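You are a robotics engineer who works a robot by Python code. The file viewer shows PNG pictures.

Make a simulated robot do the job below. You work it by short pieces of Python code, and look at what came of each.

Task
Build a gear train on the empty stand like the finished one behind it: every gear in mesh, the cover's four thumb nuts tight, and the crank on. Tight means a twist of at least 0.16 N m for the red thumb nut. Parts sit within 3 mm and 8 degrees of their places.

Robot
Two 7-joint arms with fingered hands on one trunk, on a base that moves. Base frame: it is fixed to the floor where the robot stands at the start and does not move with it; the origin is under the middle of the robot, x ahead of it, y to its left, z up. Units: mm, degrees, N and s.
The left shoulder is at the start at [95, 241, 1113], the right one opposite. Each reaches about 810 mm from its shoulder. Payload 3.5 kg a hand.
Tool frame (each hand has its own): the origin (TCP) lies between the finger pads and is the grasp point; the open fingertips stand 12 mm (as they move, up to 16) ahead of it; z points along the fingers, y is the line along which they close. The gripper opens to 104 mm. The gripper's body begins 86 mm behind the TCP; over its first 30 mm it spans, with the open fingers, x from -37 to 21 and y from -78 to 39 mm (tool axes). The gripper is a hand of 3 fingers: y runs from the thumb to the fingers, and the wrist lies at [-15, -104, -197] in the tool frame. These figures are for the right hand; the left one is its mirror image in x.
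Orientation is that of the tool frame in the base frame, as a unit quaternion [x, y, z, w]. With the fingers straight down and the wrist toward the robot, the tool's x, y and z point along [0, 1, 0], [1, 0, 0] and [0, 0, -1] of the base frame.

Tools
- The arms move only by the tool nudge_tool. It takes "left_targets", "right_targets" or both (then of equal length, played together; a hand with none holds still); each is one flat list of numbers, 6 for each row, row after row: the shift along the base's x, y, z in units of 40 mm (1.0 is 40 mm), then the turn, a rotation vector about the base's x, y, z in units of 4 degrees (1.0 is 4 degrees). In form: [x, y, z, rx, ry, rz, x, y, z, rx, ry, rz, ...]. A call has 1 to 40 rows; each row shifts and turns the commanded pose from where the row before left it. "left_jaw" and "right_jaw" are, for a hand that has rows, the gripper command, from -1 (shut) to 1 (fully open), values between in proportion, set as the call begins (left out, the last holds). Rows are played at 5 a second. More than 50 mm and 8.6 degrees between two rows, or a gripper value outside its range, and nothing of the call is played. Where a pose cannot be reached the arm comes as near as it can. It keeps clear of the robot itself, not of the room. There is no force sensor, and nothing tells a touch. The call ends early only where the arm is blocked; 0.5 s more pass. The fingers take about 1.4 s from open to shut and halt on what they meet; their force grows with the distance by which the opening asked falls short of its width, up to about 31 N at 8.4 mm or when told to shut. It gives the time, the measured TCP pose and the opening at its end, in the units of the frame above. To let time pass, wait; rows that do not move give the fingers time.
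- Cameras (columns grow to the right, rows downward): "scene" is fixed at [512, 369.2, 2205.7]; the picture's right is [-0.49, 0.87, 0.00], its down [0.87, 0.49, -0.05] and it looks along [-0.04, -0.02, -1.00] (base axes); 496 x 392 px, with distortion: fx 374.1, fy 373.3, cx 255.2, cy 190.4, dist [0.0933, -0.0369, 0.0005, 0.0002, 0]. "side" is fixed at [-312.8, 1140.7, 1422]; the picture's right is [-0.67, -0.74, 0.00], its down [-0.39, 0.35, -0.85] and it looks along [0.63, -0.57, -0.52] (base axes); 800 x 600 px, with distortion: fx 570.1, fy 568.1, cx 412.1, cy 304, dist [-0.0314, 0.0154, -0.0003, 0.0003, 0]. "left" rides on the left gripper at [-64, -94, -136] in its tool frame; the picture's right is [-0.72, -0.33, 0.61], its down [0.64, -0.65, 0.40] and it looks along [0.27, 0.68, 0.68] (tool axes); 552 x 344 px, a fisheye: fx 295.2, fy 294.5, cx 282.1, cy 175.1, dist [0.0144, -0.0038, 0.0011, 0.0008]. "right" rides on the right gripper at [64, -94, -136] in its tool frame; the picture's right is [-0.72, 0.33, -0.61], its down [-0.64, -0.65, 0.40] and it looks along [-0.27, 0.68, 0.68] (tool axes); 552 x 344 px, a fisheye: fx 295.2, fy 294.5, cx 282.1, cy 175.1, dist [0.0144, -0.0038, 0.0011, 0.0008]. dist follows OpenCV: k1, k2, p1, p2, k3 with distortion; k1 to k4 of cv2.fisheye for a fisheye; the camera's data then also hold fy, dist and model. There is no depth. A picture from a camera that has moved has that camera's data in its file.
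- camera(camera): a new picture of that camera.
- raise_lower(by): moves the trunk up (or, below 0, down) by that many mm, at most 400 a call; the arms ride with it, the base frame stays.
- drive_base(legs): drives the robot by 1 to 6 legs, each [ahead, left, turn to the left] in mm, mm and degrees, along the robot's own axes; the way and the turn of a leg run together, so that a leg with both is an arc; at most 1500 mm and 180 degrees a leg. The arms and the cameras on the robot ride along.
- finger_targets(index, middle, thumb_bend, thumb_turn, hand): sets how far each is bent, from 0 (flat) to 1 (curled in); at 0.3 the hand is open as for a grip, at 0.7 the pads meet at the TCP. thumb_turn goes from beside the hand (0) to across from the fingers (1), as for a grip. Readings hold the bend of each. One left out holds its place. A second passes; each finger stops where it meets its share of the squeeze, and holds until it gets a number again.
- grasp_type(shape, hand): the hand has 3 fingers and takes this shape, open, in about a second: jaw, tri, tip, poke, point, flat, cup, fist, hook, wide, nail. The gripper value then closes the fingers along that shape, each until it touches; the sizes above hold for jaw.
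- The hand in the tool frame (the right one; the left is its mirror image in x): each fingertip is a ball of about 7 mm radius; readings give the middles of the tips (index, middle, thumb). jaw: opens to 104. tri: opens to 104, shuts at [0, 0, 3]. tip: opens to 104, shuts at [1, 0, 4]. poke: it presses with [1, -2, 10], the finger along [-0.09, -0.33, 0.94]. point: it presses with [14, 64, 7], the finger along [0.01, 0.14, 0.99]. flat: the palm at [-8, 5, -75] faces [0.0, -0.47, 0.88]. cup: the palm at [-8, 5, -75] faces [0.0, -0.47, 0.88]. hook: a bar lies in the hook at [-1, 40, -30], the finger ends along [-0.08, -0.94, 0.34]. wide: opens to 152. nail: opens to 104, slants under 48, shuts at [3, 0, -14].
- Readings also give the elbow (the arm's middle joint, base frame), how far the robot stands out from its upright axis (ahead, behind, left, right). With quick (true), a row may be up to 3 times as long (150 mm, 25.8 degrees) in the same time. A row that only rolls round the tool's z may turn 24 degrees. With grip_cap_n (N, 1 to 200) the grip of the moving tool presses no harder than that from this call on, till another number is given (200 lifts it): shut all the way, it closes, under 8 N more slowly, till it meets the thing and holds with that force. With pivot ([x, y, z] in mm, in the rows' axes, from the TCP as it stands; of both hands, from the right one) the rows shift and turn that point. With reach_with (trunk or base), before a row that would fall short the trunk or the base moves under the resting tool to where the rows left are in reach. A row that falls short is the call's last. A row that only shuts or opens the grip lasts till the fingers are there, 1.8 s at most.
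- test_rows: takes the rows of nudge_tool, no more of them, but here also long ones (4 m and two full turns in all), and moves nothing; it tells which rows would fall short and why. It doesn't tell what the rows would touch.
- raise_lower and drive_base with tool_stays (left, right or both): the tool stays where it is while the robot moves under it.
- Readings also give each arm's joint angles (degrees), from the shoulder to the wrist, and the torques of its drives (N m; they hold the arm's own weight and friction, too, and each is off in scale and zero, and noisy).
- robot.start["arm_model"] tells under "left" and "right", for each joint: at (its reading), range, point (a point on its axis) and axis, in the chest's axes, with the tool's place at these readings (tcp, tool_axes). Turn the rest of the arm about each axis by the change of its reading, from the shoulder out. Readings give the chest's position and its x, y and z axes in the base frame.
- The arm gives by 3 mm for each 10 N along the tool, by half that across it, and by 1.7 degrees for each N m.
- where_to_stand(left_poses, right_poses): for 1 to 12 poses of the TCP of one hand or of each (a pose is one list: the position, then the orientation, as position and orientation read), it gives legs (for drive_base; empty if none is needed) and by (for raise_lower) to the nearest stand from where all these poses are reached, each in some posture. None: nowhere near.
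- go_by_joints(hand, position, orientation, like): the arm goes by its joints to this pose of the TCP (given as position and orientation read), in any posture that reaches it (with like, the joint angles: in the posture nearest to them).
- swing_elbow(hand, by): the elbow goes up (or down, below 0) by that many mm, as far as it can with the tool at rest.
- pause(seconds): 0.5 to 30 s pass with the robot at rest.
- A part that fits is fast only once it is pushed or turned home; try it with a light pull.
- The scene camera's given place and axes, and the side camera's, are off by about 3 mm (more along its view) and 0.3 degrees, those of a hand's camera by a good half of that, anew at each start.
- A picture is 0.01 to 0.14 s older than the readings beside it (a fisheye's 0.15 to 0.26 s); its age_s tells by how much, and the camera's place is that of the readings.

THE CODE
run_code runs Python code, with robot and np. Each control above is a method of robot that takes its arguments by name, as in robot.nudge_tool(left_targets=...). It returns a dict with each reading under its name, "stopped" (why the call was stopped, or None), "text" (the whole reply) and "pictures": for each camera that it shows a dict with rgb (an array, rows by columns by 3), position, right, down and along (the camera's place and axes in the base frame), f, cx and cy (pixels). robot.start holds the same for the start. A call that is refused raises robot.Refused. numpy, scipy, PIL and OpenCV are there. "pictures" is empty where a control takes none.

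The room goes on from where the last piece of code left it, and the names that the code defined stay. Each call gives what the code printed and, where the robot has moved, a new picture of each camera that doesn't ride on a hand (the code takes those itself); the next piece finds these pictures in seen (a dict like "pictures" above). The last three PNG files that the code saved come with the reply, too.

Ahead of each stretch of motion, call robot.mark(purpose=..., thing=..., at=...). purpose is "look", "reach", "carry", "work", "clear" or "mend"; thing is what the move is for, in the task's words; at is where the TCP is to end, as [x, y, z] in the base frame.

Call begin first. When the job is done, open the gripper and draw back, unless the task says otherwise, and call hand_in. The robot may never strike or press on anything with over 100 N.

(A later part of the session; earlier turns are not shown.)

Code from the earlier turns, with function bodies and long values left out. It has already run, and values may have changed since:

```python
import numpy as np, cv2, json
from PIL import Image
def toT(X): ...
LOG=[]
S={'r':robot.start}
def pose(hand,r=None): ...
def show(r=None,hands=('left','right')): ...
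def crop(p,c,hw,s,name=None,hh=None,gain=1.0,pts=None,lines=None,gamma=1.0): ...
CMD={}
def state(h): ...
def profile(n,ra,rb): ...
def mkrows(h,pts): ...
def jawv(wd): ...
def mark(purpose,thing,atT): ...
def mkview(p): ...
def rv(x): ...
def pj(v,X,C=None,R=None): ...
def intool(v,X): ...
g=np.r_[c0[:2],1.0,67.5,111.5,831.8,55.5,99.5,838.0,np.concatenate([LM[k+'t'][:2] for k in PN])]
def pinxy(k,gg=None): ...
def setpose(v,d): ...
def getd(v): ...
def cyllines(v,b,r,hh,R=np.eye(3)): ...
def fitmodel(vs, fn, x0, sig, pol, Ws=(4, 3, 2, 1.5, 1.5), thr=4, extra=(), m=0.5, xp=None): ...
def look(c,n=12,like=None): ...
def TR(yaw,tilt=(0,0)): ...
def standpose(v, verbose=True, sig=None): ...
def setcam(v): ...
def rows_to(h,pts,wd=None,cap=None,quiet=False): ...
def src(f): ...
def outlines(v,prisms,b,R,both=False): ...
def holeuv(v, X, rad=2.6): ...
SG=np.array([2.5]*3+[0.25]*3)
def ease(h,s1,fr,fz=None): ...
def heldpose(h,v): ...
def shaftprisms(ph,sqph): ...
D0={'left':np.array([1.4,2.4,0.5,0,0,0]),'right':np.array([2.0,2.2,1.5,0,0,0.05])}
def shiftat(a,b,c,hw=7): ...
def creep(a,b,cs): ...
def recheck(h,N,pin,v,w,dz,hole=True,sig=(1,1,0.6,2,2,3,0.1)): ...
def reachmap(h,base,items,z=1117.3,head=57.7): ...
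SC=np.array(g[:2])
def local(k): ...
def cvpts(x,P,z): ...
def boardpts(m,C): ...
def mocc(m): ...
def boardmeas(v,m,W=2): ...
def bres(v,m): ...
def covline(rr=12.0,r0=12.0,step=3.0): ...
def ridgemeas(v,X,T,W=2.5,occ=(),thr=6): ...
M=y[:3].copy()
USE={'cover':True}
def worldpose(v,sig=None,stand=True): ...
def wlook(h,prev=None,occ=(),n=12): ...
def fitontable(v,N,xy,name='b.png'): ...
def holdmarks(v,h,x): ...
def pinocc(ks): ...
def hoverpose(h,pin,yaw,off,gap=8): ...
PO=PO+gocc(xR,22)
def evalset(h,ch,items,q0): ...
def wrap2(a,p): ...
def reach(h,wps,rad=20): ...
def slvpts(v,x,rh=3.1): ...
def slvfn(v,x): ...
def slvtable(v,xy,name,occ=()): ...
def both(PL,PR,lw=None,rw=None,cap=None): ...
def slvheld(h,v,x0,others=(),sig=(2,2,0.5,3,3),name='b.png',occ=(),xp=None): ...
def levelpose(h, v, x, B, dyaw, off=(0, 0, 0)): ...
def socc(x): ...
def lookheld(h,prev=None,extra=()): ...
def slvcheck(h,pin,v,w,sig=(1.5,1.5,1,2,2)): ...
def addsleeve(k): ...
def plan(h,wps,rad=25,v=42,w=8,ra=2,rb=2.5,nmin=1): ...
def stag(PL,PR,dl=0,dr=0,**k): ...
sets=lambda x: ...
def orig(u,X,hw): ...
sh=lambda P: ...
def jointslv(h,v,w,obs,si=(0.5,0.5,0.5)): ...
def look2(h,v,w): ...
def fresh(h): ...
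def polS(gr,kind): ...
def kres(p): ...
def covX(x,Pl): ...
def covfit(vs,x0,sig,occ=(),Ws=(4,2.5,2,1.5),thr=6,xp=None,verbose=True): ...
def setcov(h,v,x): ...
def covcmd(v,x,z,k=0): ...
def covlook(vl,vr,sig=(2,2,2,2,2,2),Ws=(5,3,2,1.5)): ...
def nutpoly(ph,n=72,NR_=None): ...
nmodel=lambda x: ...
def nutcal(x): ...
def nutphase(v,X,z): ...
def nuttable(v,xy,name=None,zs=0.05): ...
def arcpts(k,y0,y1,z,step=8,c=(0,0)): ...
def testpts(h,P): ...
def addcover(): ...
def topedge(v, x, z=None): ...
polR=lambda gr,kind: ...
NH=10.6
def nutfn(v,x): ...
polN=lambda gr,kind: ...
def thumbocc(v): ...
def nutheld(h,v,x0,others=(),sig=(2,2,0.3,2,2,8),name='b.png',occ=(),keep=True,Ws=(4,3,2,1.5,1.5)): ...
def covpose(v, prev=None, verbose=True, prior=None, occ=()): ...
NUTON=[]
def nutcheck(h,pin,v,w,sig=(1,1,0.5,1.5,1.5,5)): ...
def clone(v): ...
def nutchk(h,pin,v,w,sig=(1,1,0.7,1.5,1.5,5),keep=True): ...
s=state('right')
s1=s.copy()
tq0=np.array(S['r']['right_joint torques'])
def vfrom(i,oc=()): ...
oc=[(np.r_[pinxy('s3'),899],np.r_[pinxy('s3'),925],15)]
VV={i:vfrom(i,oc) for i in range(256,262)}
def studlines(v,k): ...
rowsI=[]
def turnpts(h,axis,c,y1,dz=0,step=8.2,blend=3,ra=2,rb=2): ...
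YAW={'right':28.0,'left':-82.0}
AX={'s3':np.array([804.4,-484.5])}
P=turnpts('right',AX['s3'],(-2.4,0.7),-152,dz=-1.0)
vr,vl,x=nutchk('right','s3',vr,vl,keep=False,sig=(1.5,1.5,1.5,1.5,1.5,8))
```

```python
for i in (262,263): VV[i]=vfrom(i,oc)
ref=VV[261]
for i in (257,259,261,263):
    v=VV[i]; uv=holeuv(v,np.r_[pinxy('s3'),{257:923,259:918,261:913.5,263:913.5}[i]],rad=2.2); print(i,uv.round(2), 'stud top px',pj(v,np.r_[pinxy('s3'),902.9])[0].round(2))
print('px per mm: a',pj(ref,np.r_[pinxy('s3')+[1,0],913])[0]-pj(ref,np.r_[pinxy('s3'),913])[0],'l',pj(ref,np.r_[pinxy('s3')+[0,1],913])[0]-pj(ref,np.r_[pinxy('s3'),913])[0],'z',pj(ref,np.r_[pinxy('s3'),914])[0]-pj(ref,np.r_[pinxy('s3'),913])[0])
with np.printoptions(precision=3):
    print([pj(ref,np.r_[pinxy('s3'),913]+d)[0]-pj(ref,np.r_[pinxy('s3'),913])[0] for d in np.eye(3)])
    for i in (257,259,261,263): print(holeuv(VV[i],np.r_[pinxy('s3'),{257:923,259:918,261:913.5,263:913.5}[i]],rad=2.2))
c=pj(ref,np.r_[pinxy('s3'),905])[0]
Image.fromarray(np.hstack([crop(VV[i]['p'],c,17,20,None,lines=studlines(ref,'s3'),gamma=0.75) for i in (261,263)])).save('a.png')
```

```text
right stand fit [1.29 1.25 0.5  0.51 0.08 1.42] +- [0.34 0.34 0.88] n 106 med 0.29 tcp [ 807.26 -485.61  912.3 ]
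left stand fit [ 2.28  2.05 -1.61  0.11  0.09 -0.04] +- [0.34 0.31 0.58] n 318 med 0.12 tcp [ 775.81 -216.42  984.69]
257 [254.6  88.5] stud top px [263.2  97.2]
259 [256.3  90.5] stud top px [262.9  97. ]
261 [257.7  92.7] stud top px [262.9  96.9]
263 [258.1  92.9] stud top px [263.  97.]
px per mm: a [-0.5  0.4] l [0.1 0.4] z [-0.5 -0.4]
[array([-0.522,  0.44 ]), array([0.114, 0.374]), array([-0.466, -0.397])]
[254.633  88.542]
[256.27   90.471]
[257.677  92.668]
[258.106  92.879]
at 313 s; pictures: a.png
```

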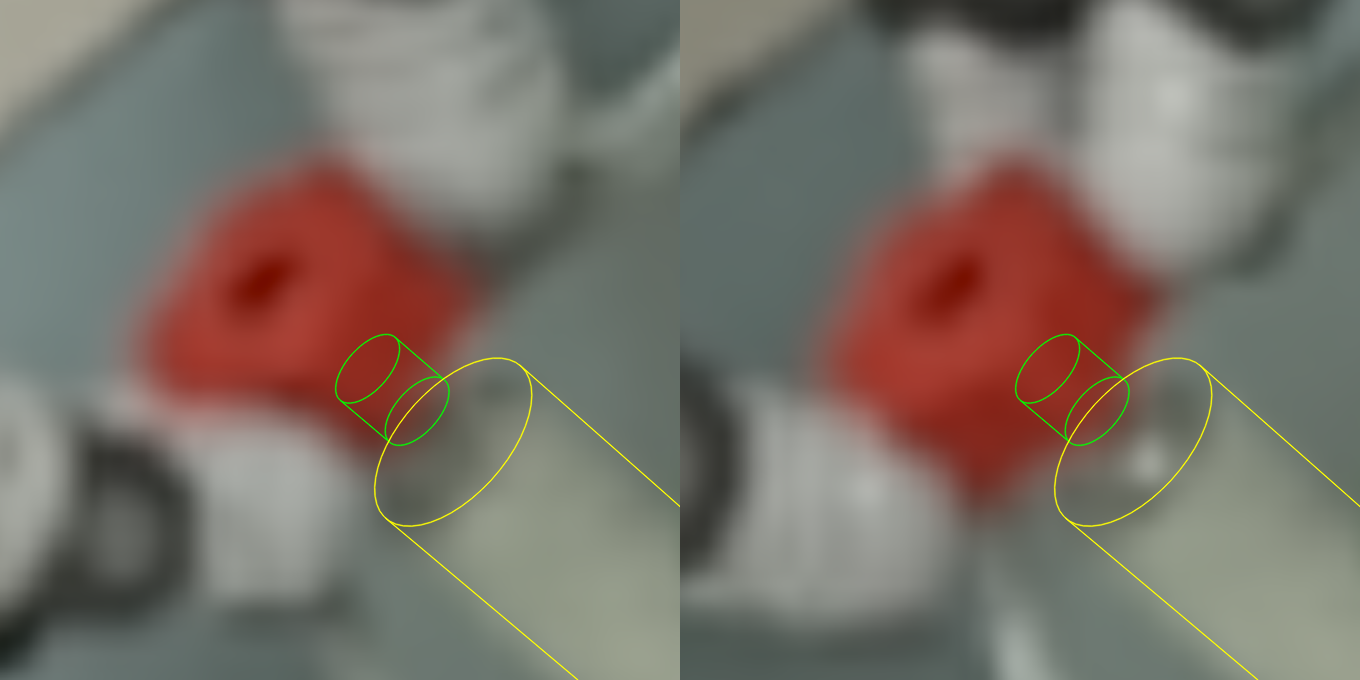

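```python
print(M)
import inspect
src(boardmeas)
print([ (p['id'],p['cam'],round(p['r']['time'],0), np.round(toT(p['position'])).astype(int).tolist()) for p in LOG[-60:]])
```

```text
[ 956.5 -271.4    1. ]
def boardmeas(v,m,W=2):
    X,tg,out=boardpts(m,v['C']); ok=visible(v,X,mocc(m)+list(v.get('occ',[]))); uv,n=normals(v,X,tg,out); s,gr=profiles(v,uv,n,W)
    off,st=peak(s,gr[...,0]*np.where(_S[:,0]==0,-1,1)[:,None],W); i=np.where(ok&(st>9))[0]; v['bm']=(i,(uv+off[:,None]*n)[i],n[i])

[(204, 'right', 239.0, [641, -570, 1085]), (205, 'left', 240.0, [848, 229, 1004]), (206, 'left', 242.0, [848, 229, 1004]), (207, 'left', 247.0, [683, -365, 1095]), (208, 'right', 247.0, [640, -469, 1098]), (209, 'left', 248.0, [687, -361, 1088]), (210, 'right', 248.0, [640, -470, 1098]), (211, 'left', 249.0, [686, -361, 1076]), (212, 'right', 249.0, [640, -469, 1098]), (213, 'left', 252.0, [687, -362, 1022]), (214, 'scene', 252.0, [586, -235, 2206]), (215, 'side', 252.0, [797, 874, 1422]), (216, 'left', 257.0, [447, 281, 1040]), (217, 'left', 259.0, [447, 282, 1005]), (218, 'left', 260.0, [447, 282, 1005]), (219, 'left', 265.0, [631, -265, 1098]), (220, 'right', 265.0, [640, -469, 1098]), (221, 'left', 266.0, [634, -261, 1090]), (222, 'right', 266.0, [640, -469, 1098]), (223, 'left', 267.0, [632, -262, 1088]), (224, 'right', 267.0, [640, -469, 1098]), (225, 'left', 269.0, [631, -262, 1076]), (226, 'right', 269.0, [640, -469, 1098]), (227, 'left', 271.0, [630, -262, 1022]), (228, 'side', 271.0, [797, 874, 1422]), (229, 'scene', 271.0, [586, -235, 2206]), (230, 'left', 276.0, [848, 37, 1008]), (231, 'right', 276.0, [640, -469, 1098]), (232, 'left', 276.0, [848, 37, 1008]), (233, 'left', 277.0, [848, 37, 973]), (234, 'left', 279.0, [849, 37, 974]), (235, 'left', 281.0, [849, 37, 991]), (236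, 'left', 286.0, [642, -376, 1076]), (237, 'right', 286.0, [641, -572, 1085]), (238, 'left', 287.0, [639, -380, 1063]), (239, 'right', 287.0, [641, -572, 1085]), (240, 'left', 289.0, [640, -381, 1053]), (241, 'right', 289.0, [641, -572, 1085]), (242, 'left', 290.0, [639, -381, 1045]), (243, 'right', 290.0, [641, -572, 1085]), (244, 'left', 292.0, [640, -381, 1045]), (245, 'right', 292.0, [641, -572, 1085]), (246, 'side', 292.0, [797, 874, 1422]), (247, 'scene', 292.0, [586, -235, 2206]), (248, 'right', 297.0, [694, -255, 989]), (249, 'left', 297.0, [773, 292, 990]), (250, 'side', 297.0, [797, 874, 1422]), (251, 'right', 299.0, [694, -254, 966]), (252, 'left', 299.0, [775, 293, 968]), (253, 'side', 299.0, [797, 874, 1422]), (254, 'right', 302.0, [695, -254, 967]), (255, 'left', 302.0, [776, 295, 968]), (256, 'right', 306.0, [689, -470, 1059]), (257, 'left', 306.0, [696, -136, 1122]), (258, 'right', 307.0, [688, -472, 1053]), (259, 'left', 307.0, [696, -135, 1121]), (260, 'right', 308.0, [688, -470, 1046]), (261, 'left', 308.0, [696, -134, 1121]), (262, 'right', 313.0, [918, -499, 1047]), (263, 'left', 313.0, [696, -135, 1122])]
at 313 s; pictures: none, as the robot has not moved
```

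```python
def modelstud(k):
    d=pinxy(k)-np.array(SC[:2]); Rr=rv([0,0,M[2]-g[2] if False else 0])[:2,:2]; return np.array(M[:2])+Rr@d
print(SC,g[:6])
for k in ('s1','s2','s3','s4'): print(k,modelstud(k))
ims=[]
for i in (260,263):
    v=VV[i]; row=[]
    for k in ('s1','s2','s3','s4'):
        X=np.r_[modelstud(k),908]; c=pj(v,X)[0]; print(i,k,c)
        pr_,b,R=nmodel(np.r_[modelstud(k),897.4,0,0,0]); 
        row.append(crop(v['p'],c,20,9,None,lines=[(l,(0,255,0)) for l in cyllines(v,b,11.5,10.6)],gamma=0.75))
    ims.append(np.hstack(row))
Image.fromarray(np.vstack(ims)).save('a.png')
```

```text
[ 759.1 -404.6] [ 759.1 -404.6    0.9   68.   112.   831.7]
s1 [ 909.8 -214.5]
s2 [1001.6 -212.8]
s3 [1003.5 -348.7]
s4 [ 912.2 -350.3]
260 s1 [221.9 -25.5]
260 s2 [274.2 -12.3]
260 s3 [328.5  63.6]
260 s4 [280.6  61.9]
263 s1 [233.  312.7]
263 s2 [182.8 333.6]
263 s3 [175.7 239.3]
263 s4 [216.8 207.6]
at 313 s; pictures: a.png
```

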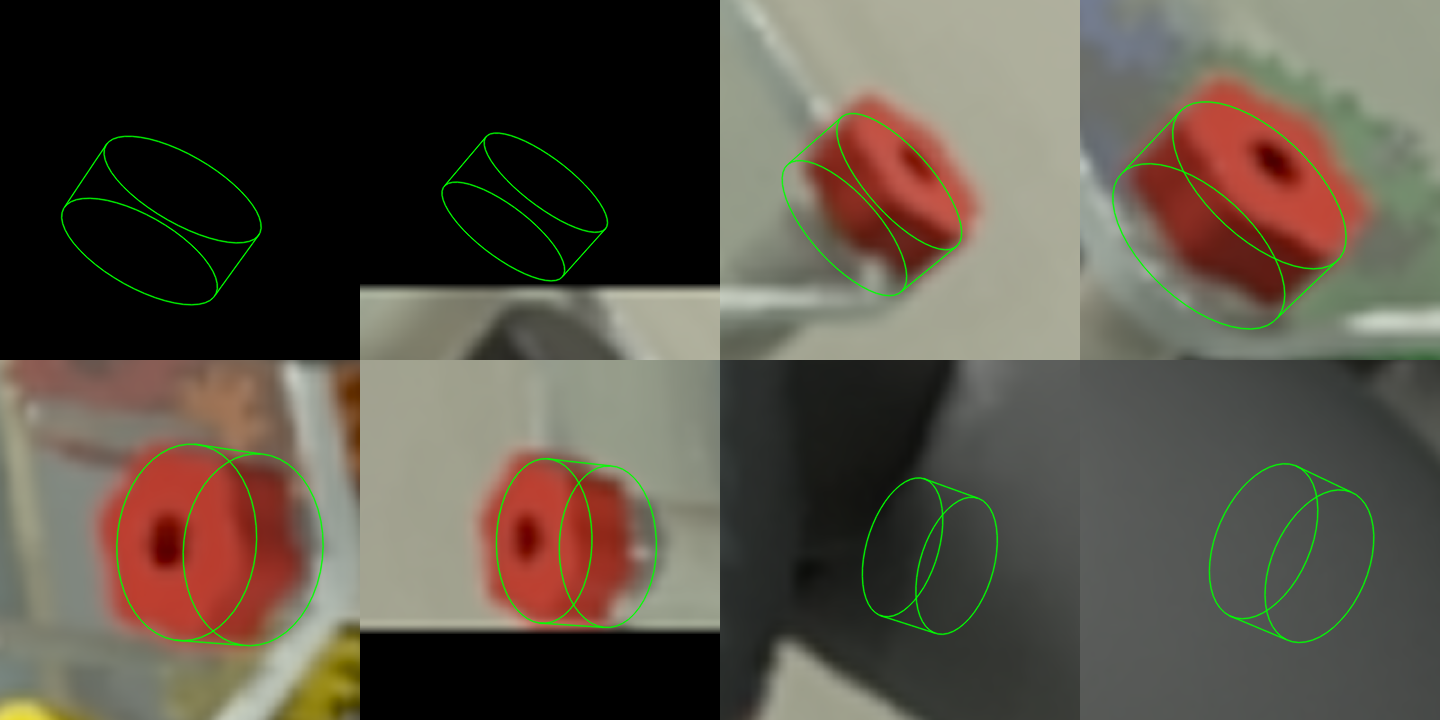

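```python
def vworld(i,oc=()):
    u=mkview(LOG[i]); setcam(u); u['occ']=list(PO)+list(oc); setpose(u,D0[u['cam']]); return worldpose(u)
print(USE)
cand=[]
for p in LOG:
    if p['cam'] in('left','right'):
        u=mkview(p); setcam(u); setpose(u,D0[u['cam']]); vis=[]
        for k in ('s1','s2','s3','s4'):
            X=np.r_[modelstud(k),910]; c=pj(u,X)[0]
            if 12<c[0]<540 and 12<c[1]<332:
                px=u['p']['img'][int(c[1])-2:int(c[1])+3,int(c[0])-2:int(c[0])+3].reshape(-1,3).mean(0)
                if px[0]>1.8*px[1] and px[0]>70: vis.append((k,int(np.linalg.norm(X-u['C']))))
        if vis: cand.append((p['id'],p['cam'],np.round(u['C']).astype(int).tolist(),vis))
last=None
for c in cand:
    if last is None or np.linalg.norm(np.array(c[2])-last)>30: print(c)
    last=np.array(c[2])
```

```text
{'cover': False}
(1, 'right', [552, -604, 1233], [('s4', 545)])
(4, 'left', [583, -25, 1074], [('s1', 412), ('s2', 487), ('s3', 555)])
(20, 'left', [510, -66, 972], [('s1', 431)])
(22, 'right', [662, -353, 1052], [('s3', 369), ('s4', 287)])
(29, 'left', [643, -194, 977], [('s3', 397), ('s4', 318)])
(30, 'right', [662, -353, 1052], [('s3', 369), ('s4', 287)])
(32, 'left', [644, -193, 974], [('s3', 397), ('s4', 317)])
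(33, 'right', [662, -353, 1052], [('s3', 369), ('s4', 287)])
(35, 'left', [643, -193, 974], [('s3', 397), ('s4', 318)])
(36, 'right', [661, -353, 1040], [('s3', 365), ('s4', 282)])
(37, 'left', [643, -193, 974], [('s3', 397), ('s4', 317)])
(38, 'right', [661, -355, 988], [('s3', 351), ('s4', 263)])
(39, 'left', [644, -193, 974], [('s3', 397), ('s4', 317)])
(42, 'right', [488, -551, 1009], [('s3', 562), ('s4', 479)])
(44, 'right', [490, -550, 968], [('s3', 554), ('s4', 470)])
(45, 'right', [656, -363, 1052], [('s3', 375), ('s4', 293)])
(50, 'right', [624, -591, 1039], [('s3', 468)])
(57, 'left', [655, -388, 1057], [('s1', 341), ('s2', 415), ('s3', 380), ('s4', 298)])
(58, 'right', [625, -591, 1039], [('s3', 467)])
(60, 'left', [655, -388, 1057], [('s1', 341), ('s2', 415), ('s3', 380), ('s4', 298)])
(61, 'right', [625, -592, 1040], [('s3', 468)])
(62, 'left', [654, -388, 1024], [('s1', 329), ('s2', 405), ('s3', 369), ('s4', 285)])
(63, 'right', [625, -592, 1040], [('s3', 468)])
(64, 'left', [654, -384, 1008], [('s1', 322), ('s3', 365), ('s4', 278)])
(65, 'right', [625, -592, 1040], [('s3', 468)])
(73, 'left', [644, -199, 972], [('s3', 394), ('s4', 314)])
(75, 'left', [660, -445, 1033], [('s3', 377), ('s4', 296)])
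(76, 'right', [636, -572, 1096], [('s3', 468), ('s4', 399)])
(77, 'left', [660, -445, 1033], [('s3', 377), ('s4', 296)])
(78, 'right', [636, -572, 1096], [('s3', 468), ('s4', 399)])
(79, 'left', [659, -445, 1029], [('s3', 377), ('s4', 295)])
(81, 'right', [636, -572, 1095], [('s3', 468), ('s4', 399)])
(82, 'left', [603, -81, 1010], [('s1', 348), ('s2', 431), ('s3', 491), ('s4', 421)])
(83, 'left', [601, -106, 977], [('s1', 334), ('s2', 420)])
(87, 'right', [636, -572, 1095], [('s3', 467), ('s4', 399)])
(93, 'right', [633, -293, 1070], [('s2', 409)])
(94, 'left', [716, -131, 1067], [('s2', 336)])
(95, 'right', [633, -293, 1070], [('s2', 409)])
(96, 'left', [716, -131, 1067], [('s2', 336)])
(97, 'right', [636, -288, 1065], [('s2', 404)])
(98, 'left', [716, -131, 1067], [('s2', 336)])
(99, 'right', [636, -287, 1052], [('s2', 399)])
(100, 'left', [716, -131, 1067], [('s2', 336)])
(107, 'right', [651, -314, 1057], [('s3', 383), ('s4', 302)])
(108, 'left', [716, -131, 1066], [('s2', 335)])
(118, 'right', [649, -315, 1058], [('s3', 385), ('s4', 304)])
(119, 'left', [716, -131, 1066], [('s2', 335)])
(120, 'right', [645, -316, 1050], [('s3', 386), ('s4', 303)])
(121, 'left', [716, -131, 1066], [('s2', 335)])
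(122, 'right', [645, -316, 1042], [('s3', 383), ('s4', 300)])
(123, 'left', [716, -131, 1066], [('s2', 335)])
(124, 'right', [645, -316, 1003], [('s3', 371), ('s4', 285)])
(125, 'left', [716, -131, 1066], [('s2', 335)])
(126, 'right', [646, -316, 1000], [('s3', 369), ('s4', 282)])
(127, 'left', [745, -73, 1092], [('s1', 283), ('s2', 344)])
(146, 'left', [719, -129, 1072], [('s2', 336), ('s4', 335)])
(147, 'right', [561, -173, 993], [('s2', 450)])
(152, 'left', [719, -129, 1072], [('s2', 335), ('s4', 335)])
(154, 'right', [653, -376, 1059], [('s3', 382), ('s4', 300)])
(155, 'left', [719, -129, 1072], [('s2', 335), ('s4', 334)])
(156, 'right', [651, -375, 1050], [('s3', 379), ('s4', 297)])
(157, 'left', [719, -129, 1072], [('s2', 335), ('s4', 335)])
(158, 'right', [651, -376, 1042], [('s3', 377), ('s4', 293)])
(159, 'left', [719, -129, 1072], [('s2', 335), ('s4', 334)])
(160, 'right', [649, -373, 1019], [('s3', 371), ('s4', 285)])
(161, 'left', [719, -129, 1072], [('s2', 335), ('s4', 334)])
(179, 'right', [789, -381, 1039], [('s3', 252)])
(181, 'right', [788, -380, 1004], [('s3', 236), ('s4', 158)])
(184, 'right', [694, -428, 1094], [('s3', 368), ('s4', 295)])
(190, 'right', [693, -434, 1022], [('s3', 340), ('s4', 260)])
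(207, 'left', [683, -366, 1096], [('s1', 330), ('s2', 399)])
(208, 'right', [642, -467, 1099], [('s3', 424), ('s4', 349)])
(209, 'left', [688, -361, 1090], [('s1', 321)])
(210, 'right', [642, -467, 1099], [('s3', 424), ('s4', 349)])
(211, 'left', [687, -359, 1077], [('s1', 313)])
(212, 'right', [642, -467, 1099], [('s3', 424), ('s4', 349)])
(219, 'left', [630, -261, 1100], [('s4', 351)])
(220, 'right', [642, -467, 1099], [('s3', 424), ('s4', 349)])
(221, 'left', [632, -259, 1093], [('s4', 346)])
(222, 'right', [642, -467, 1099], [('s3', 424), ('s4', 349)])
(223, 'left', [631, -258, 1089], [('s4', 346)])
(224, 'right', [642, -467, 1099], [('s3', 424), ('s4', 349)])
(225, 'left', [631, -259, 1078], [('s4', 340)])
(226, 'right', [642, -467, 1099], [('s3', 424), ('s4', 349)])
(230, 'left', [848, 40, 1010], [('s2', 311)])
(231, 'right', [642, -467, 1099], [('s3', 424), ('s4', 349)])
(232, 'left', [848, 40, 1010], [('s2', 311)])
(236, 'left', [641, -375, 1078], [('s4', 320)])
(251, 'right', [698, -253, 966], [('s2', 311)])
(256, 'right', [690, -469, 1059], [('s3', 367), ('s4', 293)])
(257, 'left', [696, -131, 1124], [('s1', 313)])
(258, 'right', [690, -469, 1052], [('s3', 364), ('s4', 289)])
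(259, 'left', [696, -131, 1124], [('s1', 313)])
(260, 'right', [691, -469, 1047], [('s3', 361), ('s4', 286)])
(261, 'left', [696, -131, 1124], [('s1', 313)])
at 313 s; pictures: none, as the robot has not moved
```

```python
WV={}
for i in (29,64,124,146,181,190,260):
    u=mkview(LOG[i]); setcam(u); u['occ']=list(PO); setpose(u,D0[u['cam']]); WV[i]=worldpose(u,sig=np.array([3,3,3,.3,.3,.3]))
X0=np.r_[modelstud('s4'),900.7]
ph=nutphase(WV[181],X0,911.3); print(ph)
x,sd_,ms,q=fitmodel(list(WV.values()),nutfn,np.r_[X0,0,0,ph],(3,3,3,0.5,0.5,10),polN,extra=[],m=-2.5,Ws=(4,3,2,1.5,1.5),thr=6); print(x,sd_,q,[len(m[1]) for m in ms])
pr_,b,R=nmodel(x)
ims=[crop(m[0]['p'],pj(m[0],b+[0,0,4])[0],int(22*m[0]['f']/np.linalg.norm(b-m[0]['C'])),1,None) for m in ms]
ims=[]
for m in ms:
    v=m[0]; hw=int(22*v['f']/np.linalg.norm(b-v['C'])); im=crop(v['p'],pj(v,b+[0,0,4])[0],hw,10,None,lines=outlines(v,pr_,b,R,True)+[(l,(0,255,0)) for l in cyllines(v,np.r_[b[:2],893.4],7.4,4)[:2]],gamma=0.8); ims.append(cv2.resize(im,(380,380),interpolation=cv2.INTER_AREA))
ims.append(ims[0]*0)
Image.fromarray(np.vstack([np.hstack(ims[:4]),np.hstack(ims[4:8])])).save('a.png')
```

```text
left world fit [ 1.09  2.59  0.21  0.16  0.05 -0.02] +- [0.21 0.29 0.45] n 184 5 0 tcp [ 752.11 -233.42  840.11]
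left world fit [ 1.4   2.37  1.76 -0.07 -0.03 -0.05] +- [3.   1.68 2.31] n 13 0 0 tcp [ 772.03 -476.31  910.36]
right world fit [ 2.9   2.75  0.35 -0.07 -0.1  -0.2 ] +- [0.06 0.06 0.2 ] n 194 152 0 tcp [ 746.86 -374.61  871.55]
left world fit [ 1.83  2.41 -0.1  -0.06 -0.08 -0.11] +- [0.19 0.16 0.23] n 294 118 0 tcp [ 816.24 -192.94  933.9 ]
right world fit [ 2.39  2.56 -0.55 -0.19  0.11 -0.08] +- [0.12 0.15 0.3 ] n 77 176 0 tcp [ 892.59 -426.09  868.75]
right world fit [ 0.82  2.49  2.24  0.   -0.01  0.08] +- [0.1  0.13 0.18] n 184 153 0 tcp [ 805.53 -477.13  896.64]
right world fit [ 2.07  3.45  0.06 -0.09  0.22  0.09] +- [0.11 0.15 0.19] n 255 194 0 tcp [ 805.07 -478.9   912.96]
-29.694165633904845
[ 912.  -350.   900.1   -0.3    0.2  -29.7] [0.1 0.1 0.  0.2 0.2 0.5] (804, 0.29) [98, 122, 116, 99, 124, 124, 121]
at 313 s; pictures: a.png
```

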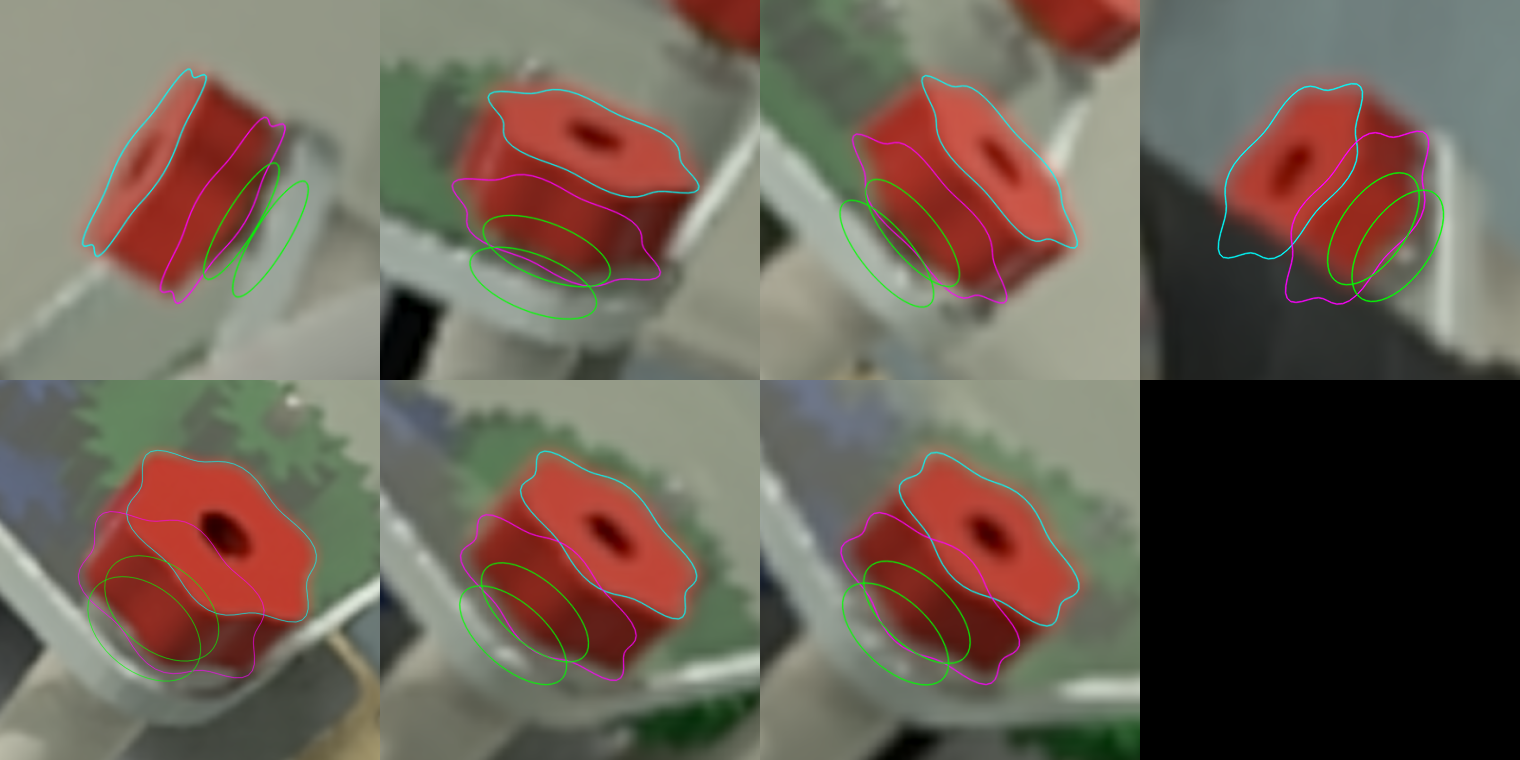

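```python
print(S['r']["right joints allow a turn about the tool's z of"], [ (j['range']) for j in robot.start['arm_model']['right']['joints']] if 'joints' in robot.start['arm_model']['right'] else robot.start['arm_model']['right'])
for y1 in (-300,-310,-320,-330):
    P=turnpts('right',AX['s3'],(-3.0,0.6),y1,dz=-0.5); print(y1,len(P),testpts('right',P))
```

```text
[160.0, -180.0] {'at': [113.51, 77.97, -61.33, 125.25, -92.14, 95.88, -134.08], 'range': [[-66.0, 170.0], [-23.0, 147.0], [-147.0, 147.0], [2.0, 144.0], [-164.0, 164.0], [-115.0, 115.0], [-172.0, 172.0]], 'point': [[20.0, -173.5, 0.0], [20.0, -240.5, 0.0], [37.3, -329.0, 7.5], [94.7, -530.3, 47.5], [142.6, -486.6, 115.1], [213.8, -351.5, 226.9], [255.4, -351.4, 190.9]], 'axis': [[0.0, -1.0, 0.0], [0.3988, 0.0, -0.917], [0.1911, -0.9781, 0.0831], [-0.7802, -0.1, 0.6174], [0.3761, 0.7138, 0.5908], [-0.4704, 0.6964, -0.542], [0.7556, 0.0005, -0.6551]], 'slides': [False, False, False, False, False, False, False], 'tcp': [357.2, -336.2, 55.9], 'tool_axes': [[0.0004, 1.0, 0.0012], [0.9779, -0.0006, 0.2092], [0.2092, 0.0011, -0.9779]]}
-300 20 every row is in reach
-310 21 every row is in reach
-320 23 every row is in reach
-330 24 right hand would fall short: row 22, 23 (row 22: joint 3, 7 at its end (1 is at the shoulder); short by 1.0 mm and 4.0 degrees; another posture of the arm reaches the last pose; with reach_with the robot looks for a place from whi
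at 313 s; pictures: scene, side
```

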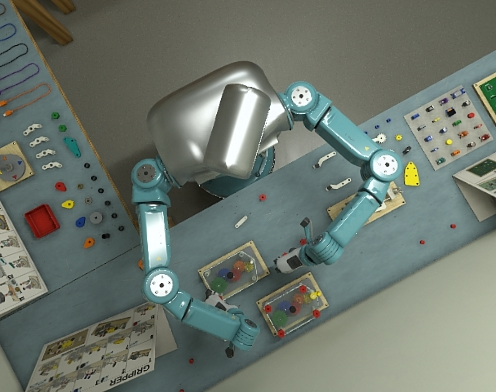

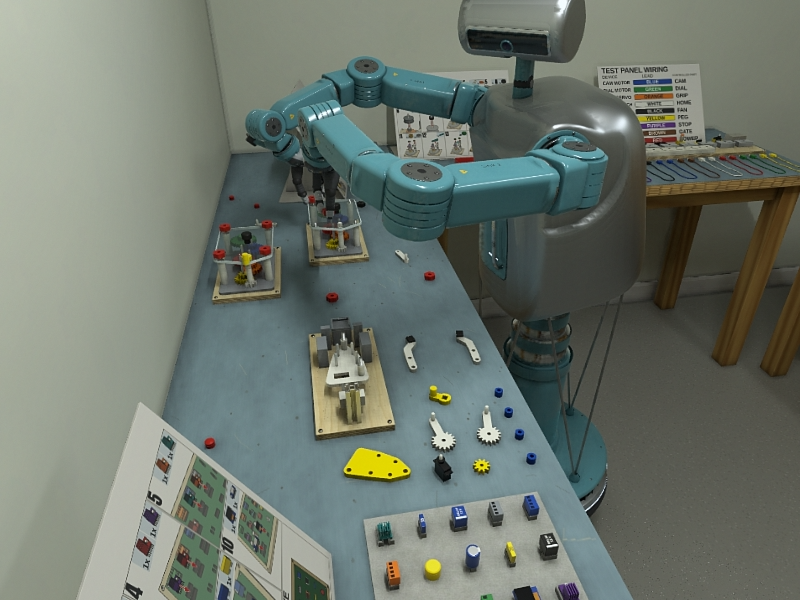

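```python
def nutread(h,pin,w=None,tag=None,ph0=None,name='b.png'):
    # nut in the hand's own picture (tool frame) and its bore in the other hand's picture
    v=look(h); setpose(v,D0[h]); x0=heldpose(h,v); x0[:3]=v['t']+v['Rt']@NIN[h]; 
    ph=nutphase(v,x0[:3],x0[2]+NH); x0[5]=ph; x0[3:5]=0
    x,sd_,ms,q=fitmodel([v],nutfn,x0[:6],(2,2,0.3,1,1,10),polN,extra=thumbocc(v),m=-2.5,Ws=(4,3,2,1.5,1.5),thr=6)
    yv=np.degrees(np.arctan2(v['Rt'][1,1],v['Rt'][0,1])); r=S['r']
    out=dict(v=v,x=x,ph=x[5]%60,rel=(x[5]-yv)%60,intool=intool(v,x[:3]))
    with np.printoptions(precision=2): print(h,'yaw %.1f phase %.1f in-hand %.1f'%(yv,out['ph'],out['rel']),'in tool',out['intool'],'tq',r[h+'_joint torques'][4:],'tips',r[h+'_fingertips'])
    pr_,b,R=nmodel(x); ims=[crop(v['p'],pj(v,b+[0,0,4])[0],40,8,None,lines=outlines(v,pr_,b,R,True),gamma=0.8)]
    if w is not None:
        u=look(w['cam'],24); u['t']=w['t'].copy(); u['Rt']=w['Rt'].copy(); setcam(u); X=np.r_[pinxy(pin),912.5]; uv=holeuv(u,X,rad=2.2); c=pj(u,X)[0]
        J=np.array([pj(u,X+d)[0]-c for d in np.eye(3)]).T; ez=J[:,2]; n=np.array([-ez[1],ez[0]])/np.linalg.norm(ez)
        with np.printoptions(precision=2): print('  other view: bore px',uv,'-> underside z %.2f'%(912.5+(uv-c)@ez/(ez@ez)-NH),'side %.2f px'%((uv-c)@n))
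        ims.append(crop(u['p'],c,20,16,None,pts=[uv],gamma=0.8)); out['u']=u
    if name: Image.fromarray(np.hstack(ims)).save(name)
    return out
NIN={'right':np.array([-3.3,0.3,9.8]),'left':np.array([1.8,0.5,11.5])}
WREF=VV[263]
o=nutread('right','s3',WREF)
P=turnpts('right',AX['s3'],(-3.0,0.6),-262,dz=-0.3)
rows_to('right',P,cap=16); YAW['right']=-262.0
o=nutread('right','s3',WREF)
```

```text
right yaw -151.9 phase 41.8 in-hand 13.6 in tool [-3.77  0.56  9.94] tq [0.43, 0.37, 0.0] tips [[6.1, 12.9, 4.4], [-10.5, 14.6, 3.6], [-2.0, -17.0, 2.4]]
  other view: bore px [258.11  92.89] -> underside z 902.91 side -0.04 px
right T [ 802.2 -484.2  912.6] yaw 97.8 tilt [-0.2 -0.1] w 15.6 elb [ 569.8 -675.7 1167.6] q [ 121   52 -121   82  -38   69   96]
t 316.8 base T [ 279.8 -208.9] 57.7 chest [ 355.5 -212.  1116.7] stopped None
  right cmd [ 801.5 -485.5  911.5   98.     0.     0. ] err [0.6 1.3 1.1] tips [[6.1, 12.9, 4.4], [-11.0, 13.2, 4.0], [-1.1, -17.5, 3.0]]
right yaw 97.9 phase 52.8 in-hand 15.0 in tool [-3.85  0.51 10.05] tq [0.27, 0.54, 0.12] tips [[6.1, 12.9, 4.4], [-11.0, 13.2, 4.0], [-1.1, -17.5, 3.0]]
  other view: bore px [261.48  90.25] -> underside z 901.52 side 4.16 px
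at 317 s; pictures: scene, side, b.png
```

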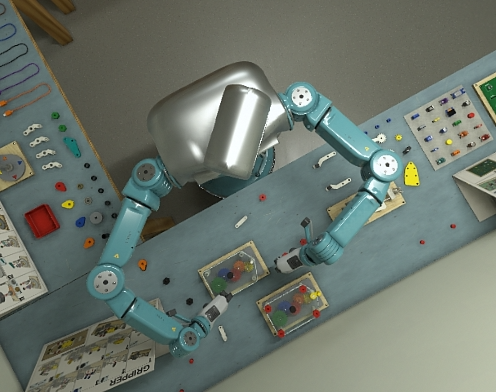

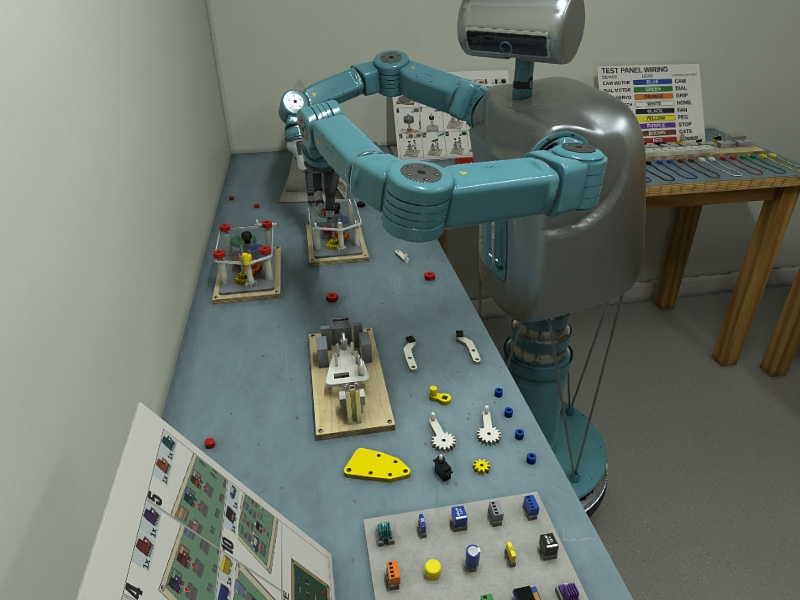

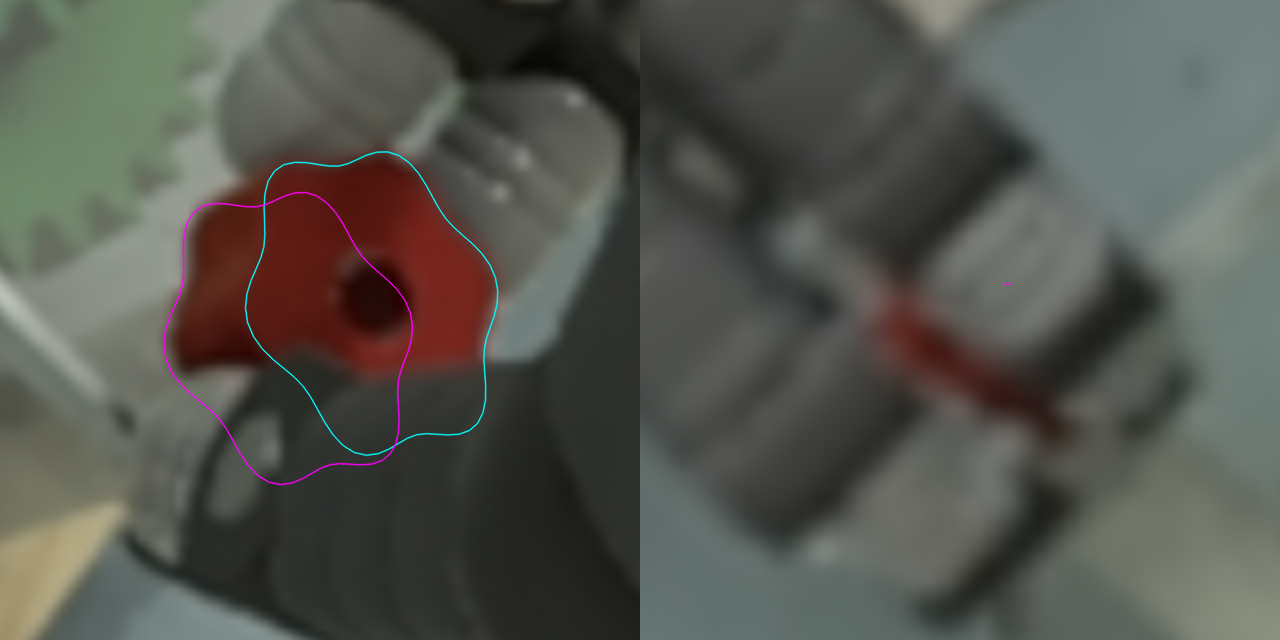

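```python
P=turnpts('right',AX['s3']+[0.2,0.4],(-3.0,0.6),-316,dz=-0.2)
rows_to('right',P); YAW['right']=-316.0
o=nutread('right','s3',WREF)
vr,vl,x=nutchk('right','s3',None,vl,keep=False,sig=(1.5,1.5,2.5,1.5,1.5,30)) if False else (vr,vl,x)
```

```text
right T [ 802.5 -481.8  912.2] yaw 43.9 tilt [0.2 0.1] w 15.4 elb [ 513.6 -712.7 1183.5] q [ 137   63 -135  110  -74   36  172]
t 318.9 base T [ 279.8 -208.9] 57.7 chest [ 356.1 -211.2 1116.5] stopped None
  right cmd [ 802.1 -482.4  911.3   44.     0.     0. ] err [0.5 0.5 0.9] tips [[6.3, 13.5, 3.2], [-11.0, 13.2, 4.0], [0.7, -17.1, 3.6]]
right yaw 43.9 phase 58.9 in-hand 14.9 in tool [-3.66  0.46  9.99] tq [0.41, -0.13, 0.13] tips [[6.3, 13.5, 3.2], [-11.0, 13.2, 4.0], [0.7, -17.1, 3.6]]
  other view: bore px [258.22  93.14] -> underside z 902.51 side -0.16 px
at 319 s; pictures: scene, side, b.png
```

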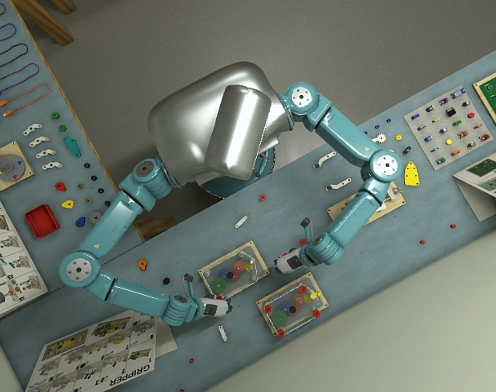

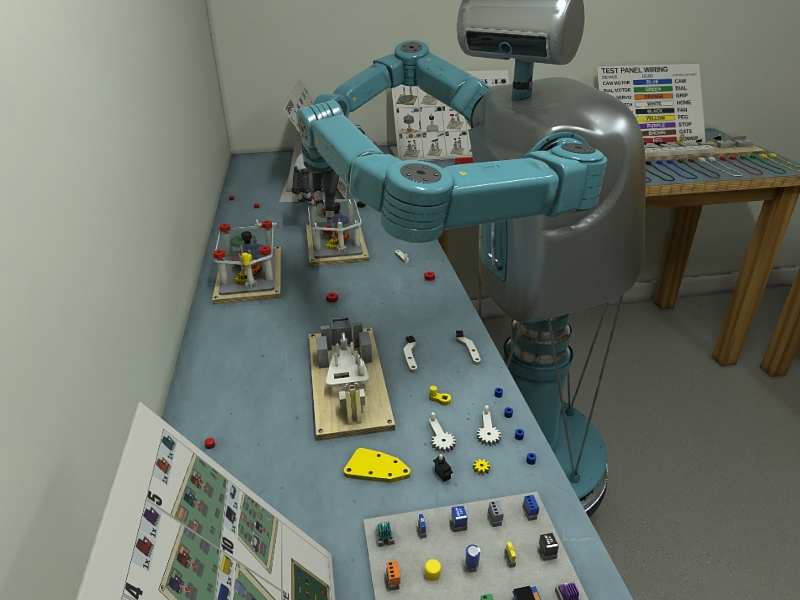

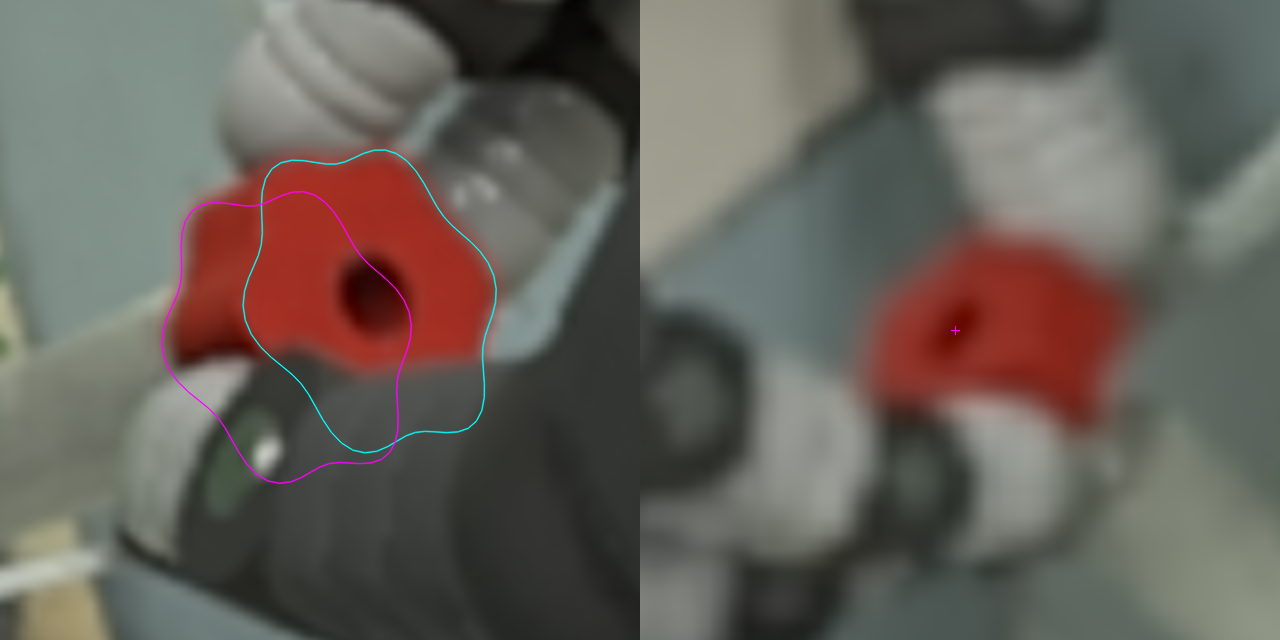

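```python
def rows_q(h,pts,wd=None,cap=None,quiet=False,quick=True):
    rows,end=mkrows(h,np.array(pts,float)); t=robot.test_rows(**{h+'_targets':rows})
    if 'every row is in reach' not in t['text']: print('NOT MOVED',t['text']); raise RuntimeError('reach')
    kw={h+'_targets':rows}
    if quick: kw['quick']=True
    if wd is not None: kw[h+'_jaw']=jawv(wd)
    if cap is not None: kw['grip_cap_n']=cap
    r=robot.nudge_tool(**kw); S['r']=r; CMD[h]=end
    if r['stopped']: print('STOPPED',r['stopped'])
    for l in r['text'].split('\n'):
        if 'reach' in l or 'block' in l or 'longer' in l: print('  >',l)
    if not quiet: show(r,(h,)); print(' ',h,'cmd',state(h),'err',toT(pose(h)[0])-CMD[h][0],'tips',r[h+'_fingertips'])
    return r
def backpts(h,axis,c,y1,z1,lift=4,step=18):
    s0=state(h); P=turnpts(h,axis,c,y1,dz=z1-s0[2],step=step,ra=3,rb=3.5); n=len(P); u=(np.arange(n)+1)/n
    P[:,2]+=lift*np.clip(np.minimum(u/0.15,(1-u)/0.2),0,1); s=s0.copy(); s[3]=YAW[h]
    return np.r_[[s],P]
P=backpts('right',AX['s3']+[0.2,0.2],(-2.2,0.5),32,911.5); print(len(P)); print(P[[0,1,2,3,4,-3,-2,-1]]); print(testpts('right',P))
```

```text
24
[[ 802.1 -482.4  911.3 -316.     0.     0. ]
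 [ 802.2 -482.7  912.5 -311.4    0.     0. ]
 [ 802.2 -483.4  913.6 -301.     0.     0. ]
 [ 802.3 -484.2  914.8 -284.9    0.     0. ]
 [ 802.4 -484.9  915.3 -267.7    0.     0. ]
 [ 803.3 -482.4  913.2   21.2    0.     0. ]
 [ 803.1 -482.6  912.4   29.     0.     0. ]
 [ 803.  -482.7  911.5   32.     0.     0. ]]
every row is in reach
at 319 s; pictures: scene, side
```

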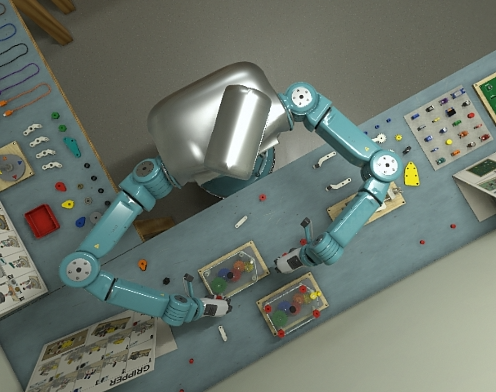

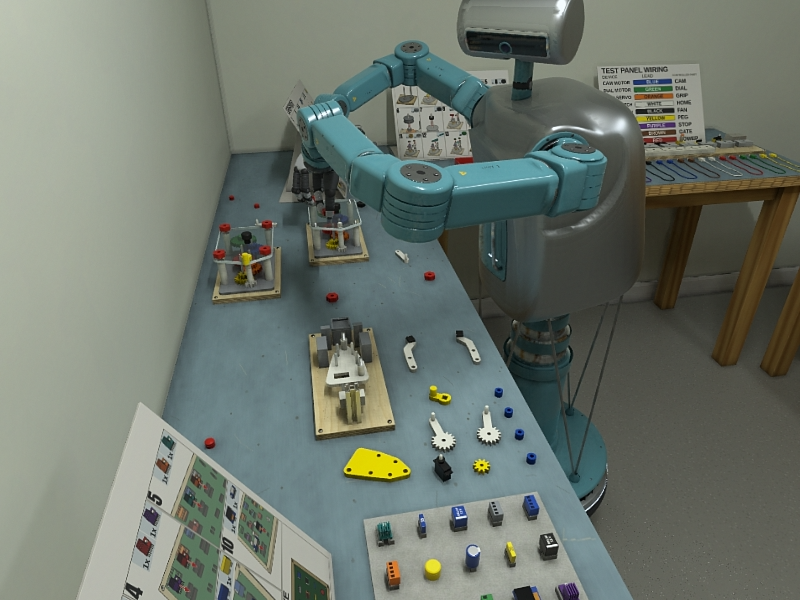

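```python
mark('reach','red thumb nut',P[-1])
rows_q('right',P,wd=44); YAW['right']=32.0
def nutfixed(h,pin,v,w,z0,name='b.png'):
    o='left' if h=='right' else 'right'; oc=[(np.r_[pinxy(pin),899],np.r_[pinxy(pin),915],15)]+[(np.r_[pinxy(k),900],np.r_[pinxy(k),908],14.5) for k in NUTON]
    def sp(hh,prev):
        u=look(hh,16); u['occ']=list(PO)+oc; setpose(u,getd(prev) if prev is not None else D0[hh]); return standpose(u,sig=SG)
    v=sp(h,v); ws=[]
    if w is not False: w=sp(o,w); ws=[w]
    X=np.r_[pinxy(pin),z0]; ph=nutphase(v,X,z0+NH)
    x=nutheld(h,v,np.r_[X,0,0,ph],others=ws,sig=(1,1,2,0.7,0.7,10),keep=False,name=name)
    yv=np.degrees(np.arctan2(v['Rt'][1,1],v['Rt'][0,1])); print('phase %.1f in-hand %.1f'%(x[5]%60,(x[5]-yv)%60),'pin-nut',pinxy(pin)-x[:2],'axis in cmd frame',x[:2]-(v['t']-state(h)[:3])[:2]); return v,w,x
vr,vl,x=nutfixed('right','s3',None,vl,902)
o=nutread('right','s3',WREF,name=None)
```

```text
right T [ 803.1 -482.5  912.9] yaw 32.0 tilt [-0.1 -0.1] w 43.4 elb [ 506.1 -722.6 1160.3] q [ 129   67 -123  115  -95   43 -162]
t 325.1 base T [ 279.8 -208.9] 57.7 chest [ 355.8 -211.2 1115.9] stopped None
  right cmd [ 803.  -482.7  911.5   32.     0.     0. ] err [0.1 0.2 1.4] tips [[5.9, 28.3, 4.0], [-10.8, 29.4, 3.7], [-0.5, -30.4, 3.2]]
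right stand fit [ 1.9   2.75 -1.21 -0.05 -0.03 -0.83] +- [0.2  0.27 0.29] n 276 med 0.24 tcp [ 805.01 -479.78  911.69]
left stand fit [ 2.24  2.28 -0.86  0.08  0.1  -0.04] +- [0.36 0.29 0.57] n 319 med 0.14 tcp [ 776.04 -216.25  984.44]
nut [ 807.03 -481.58  902.52    0.27    0.77   -2.06] +- [0.12 0.09 0.11 0.42 0.31 0.6 ] (228, 0.24) [120, 108] | in tool [-2.57  0.8   9.17] top [-2.71  0.9  -1.43]
phase 57.9 in-hand 26.8 pin-nut [-1.  -0.2] axis in cmd frame [ 805.  -484.5]
right yaw 32.0 phase 58.9 in-hand 26.9 in tool [-3.17  1.65 10.17] tq [-0.03, -0.54, 0.01] tips [[5.9, 28.3, 4.0], [-10.8, 29.4, 3.7], [-0.5, -30.4, 3.2]]
  other view: bore px [258.26  93.15] -> underside z 902.46 side -0.14 px
at 325 s; pictures: scene, side, b.png
```

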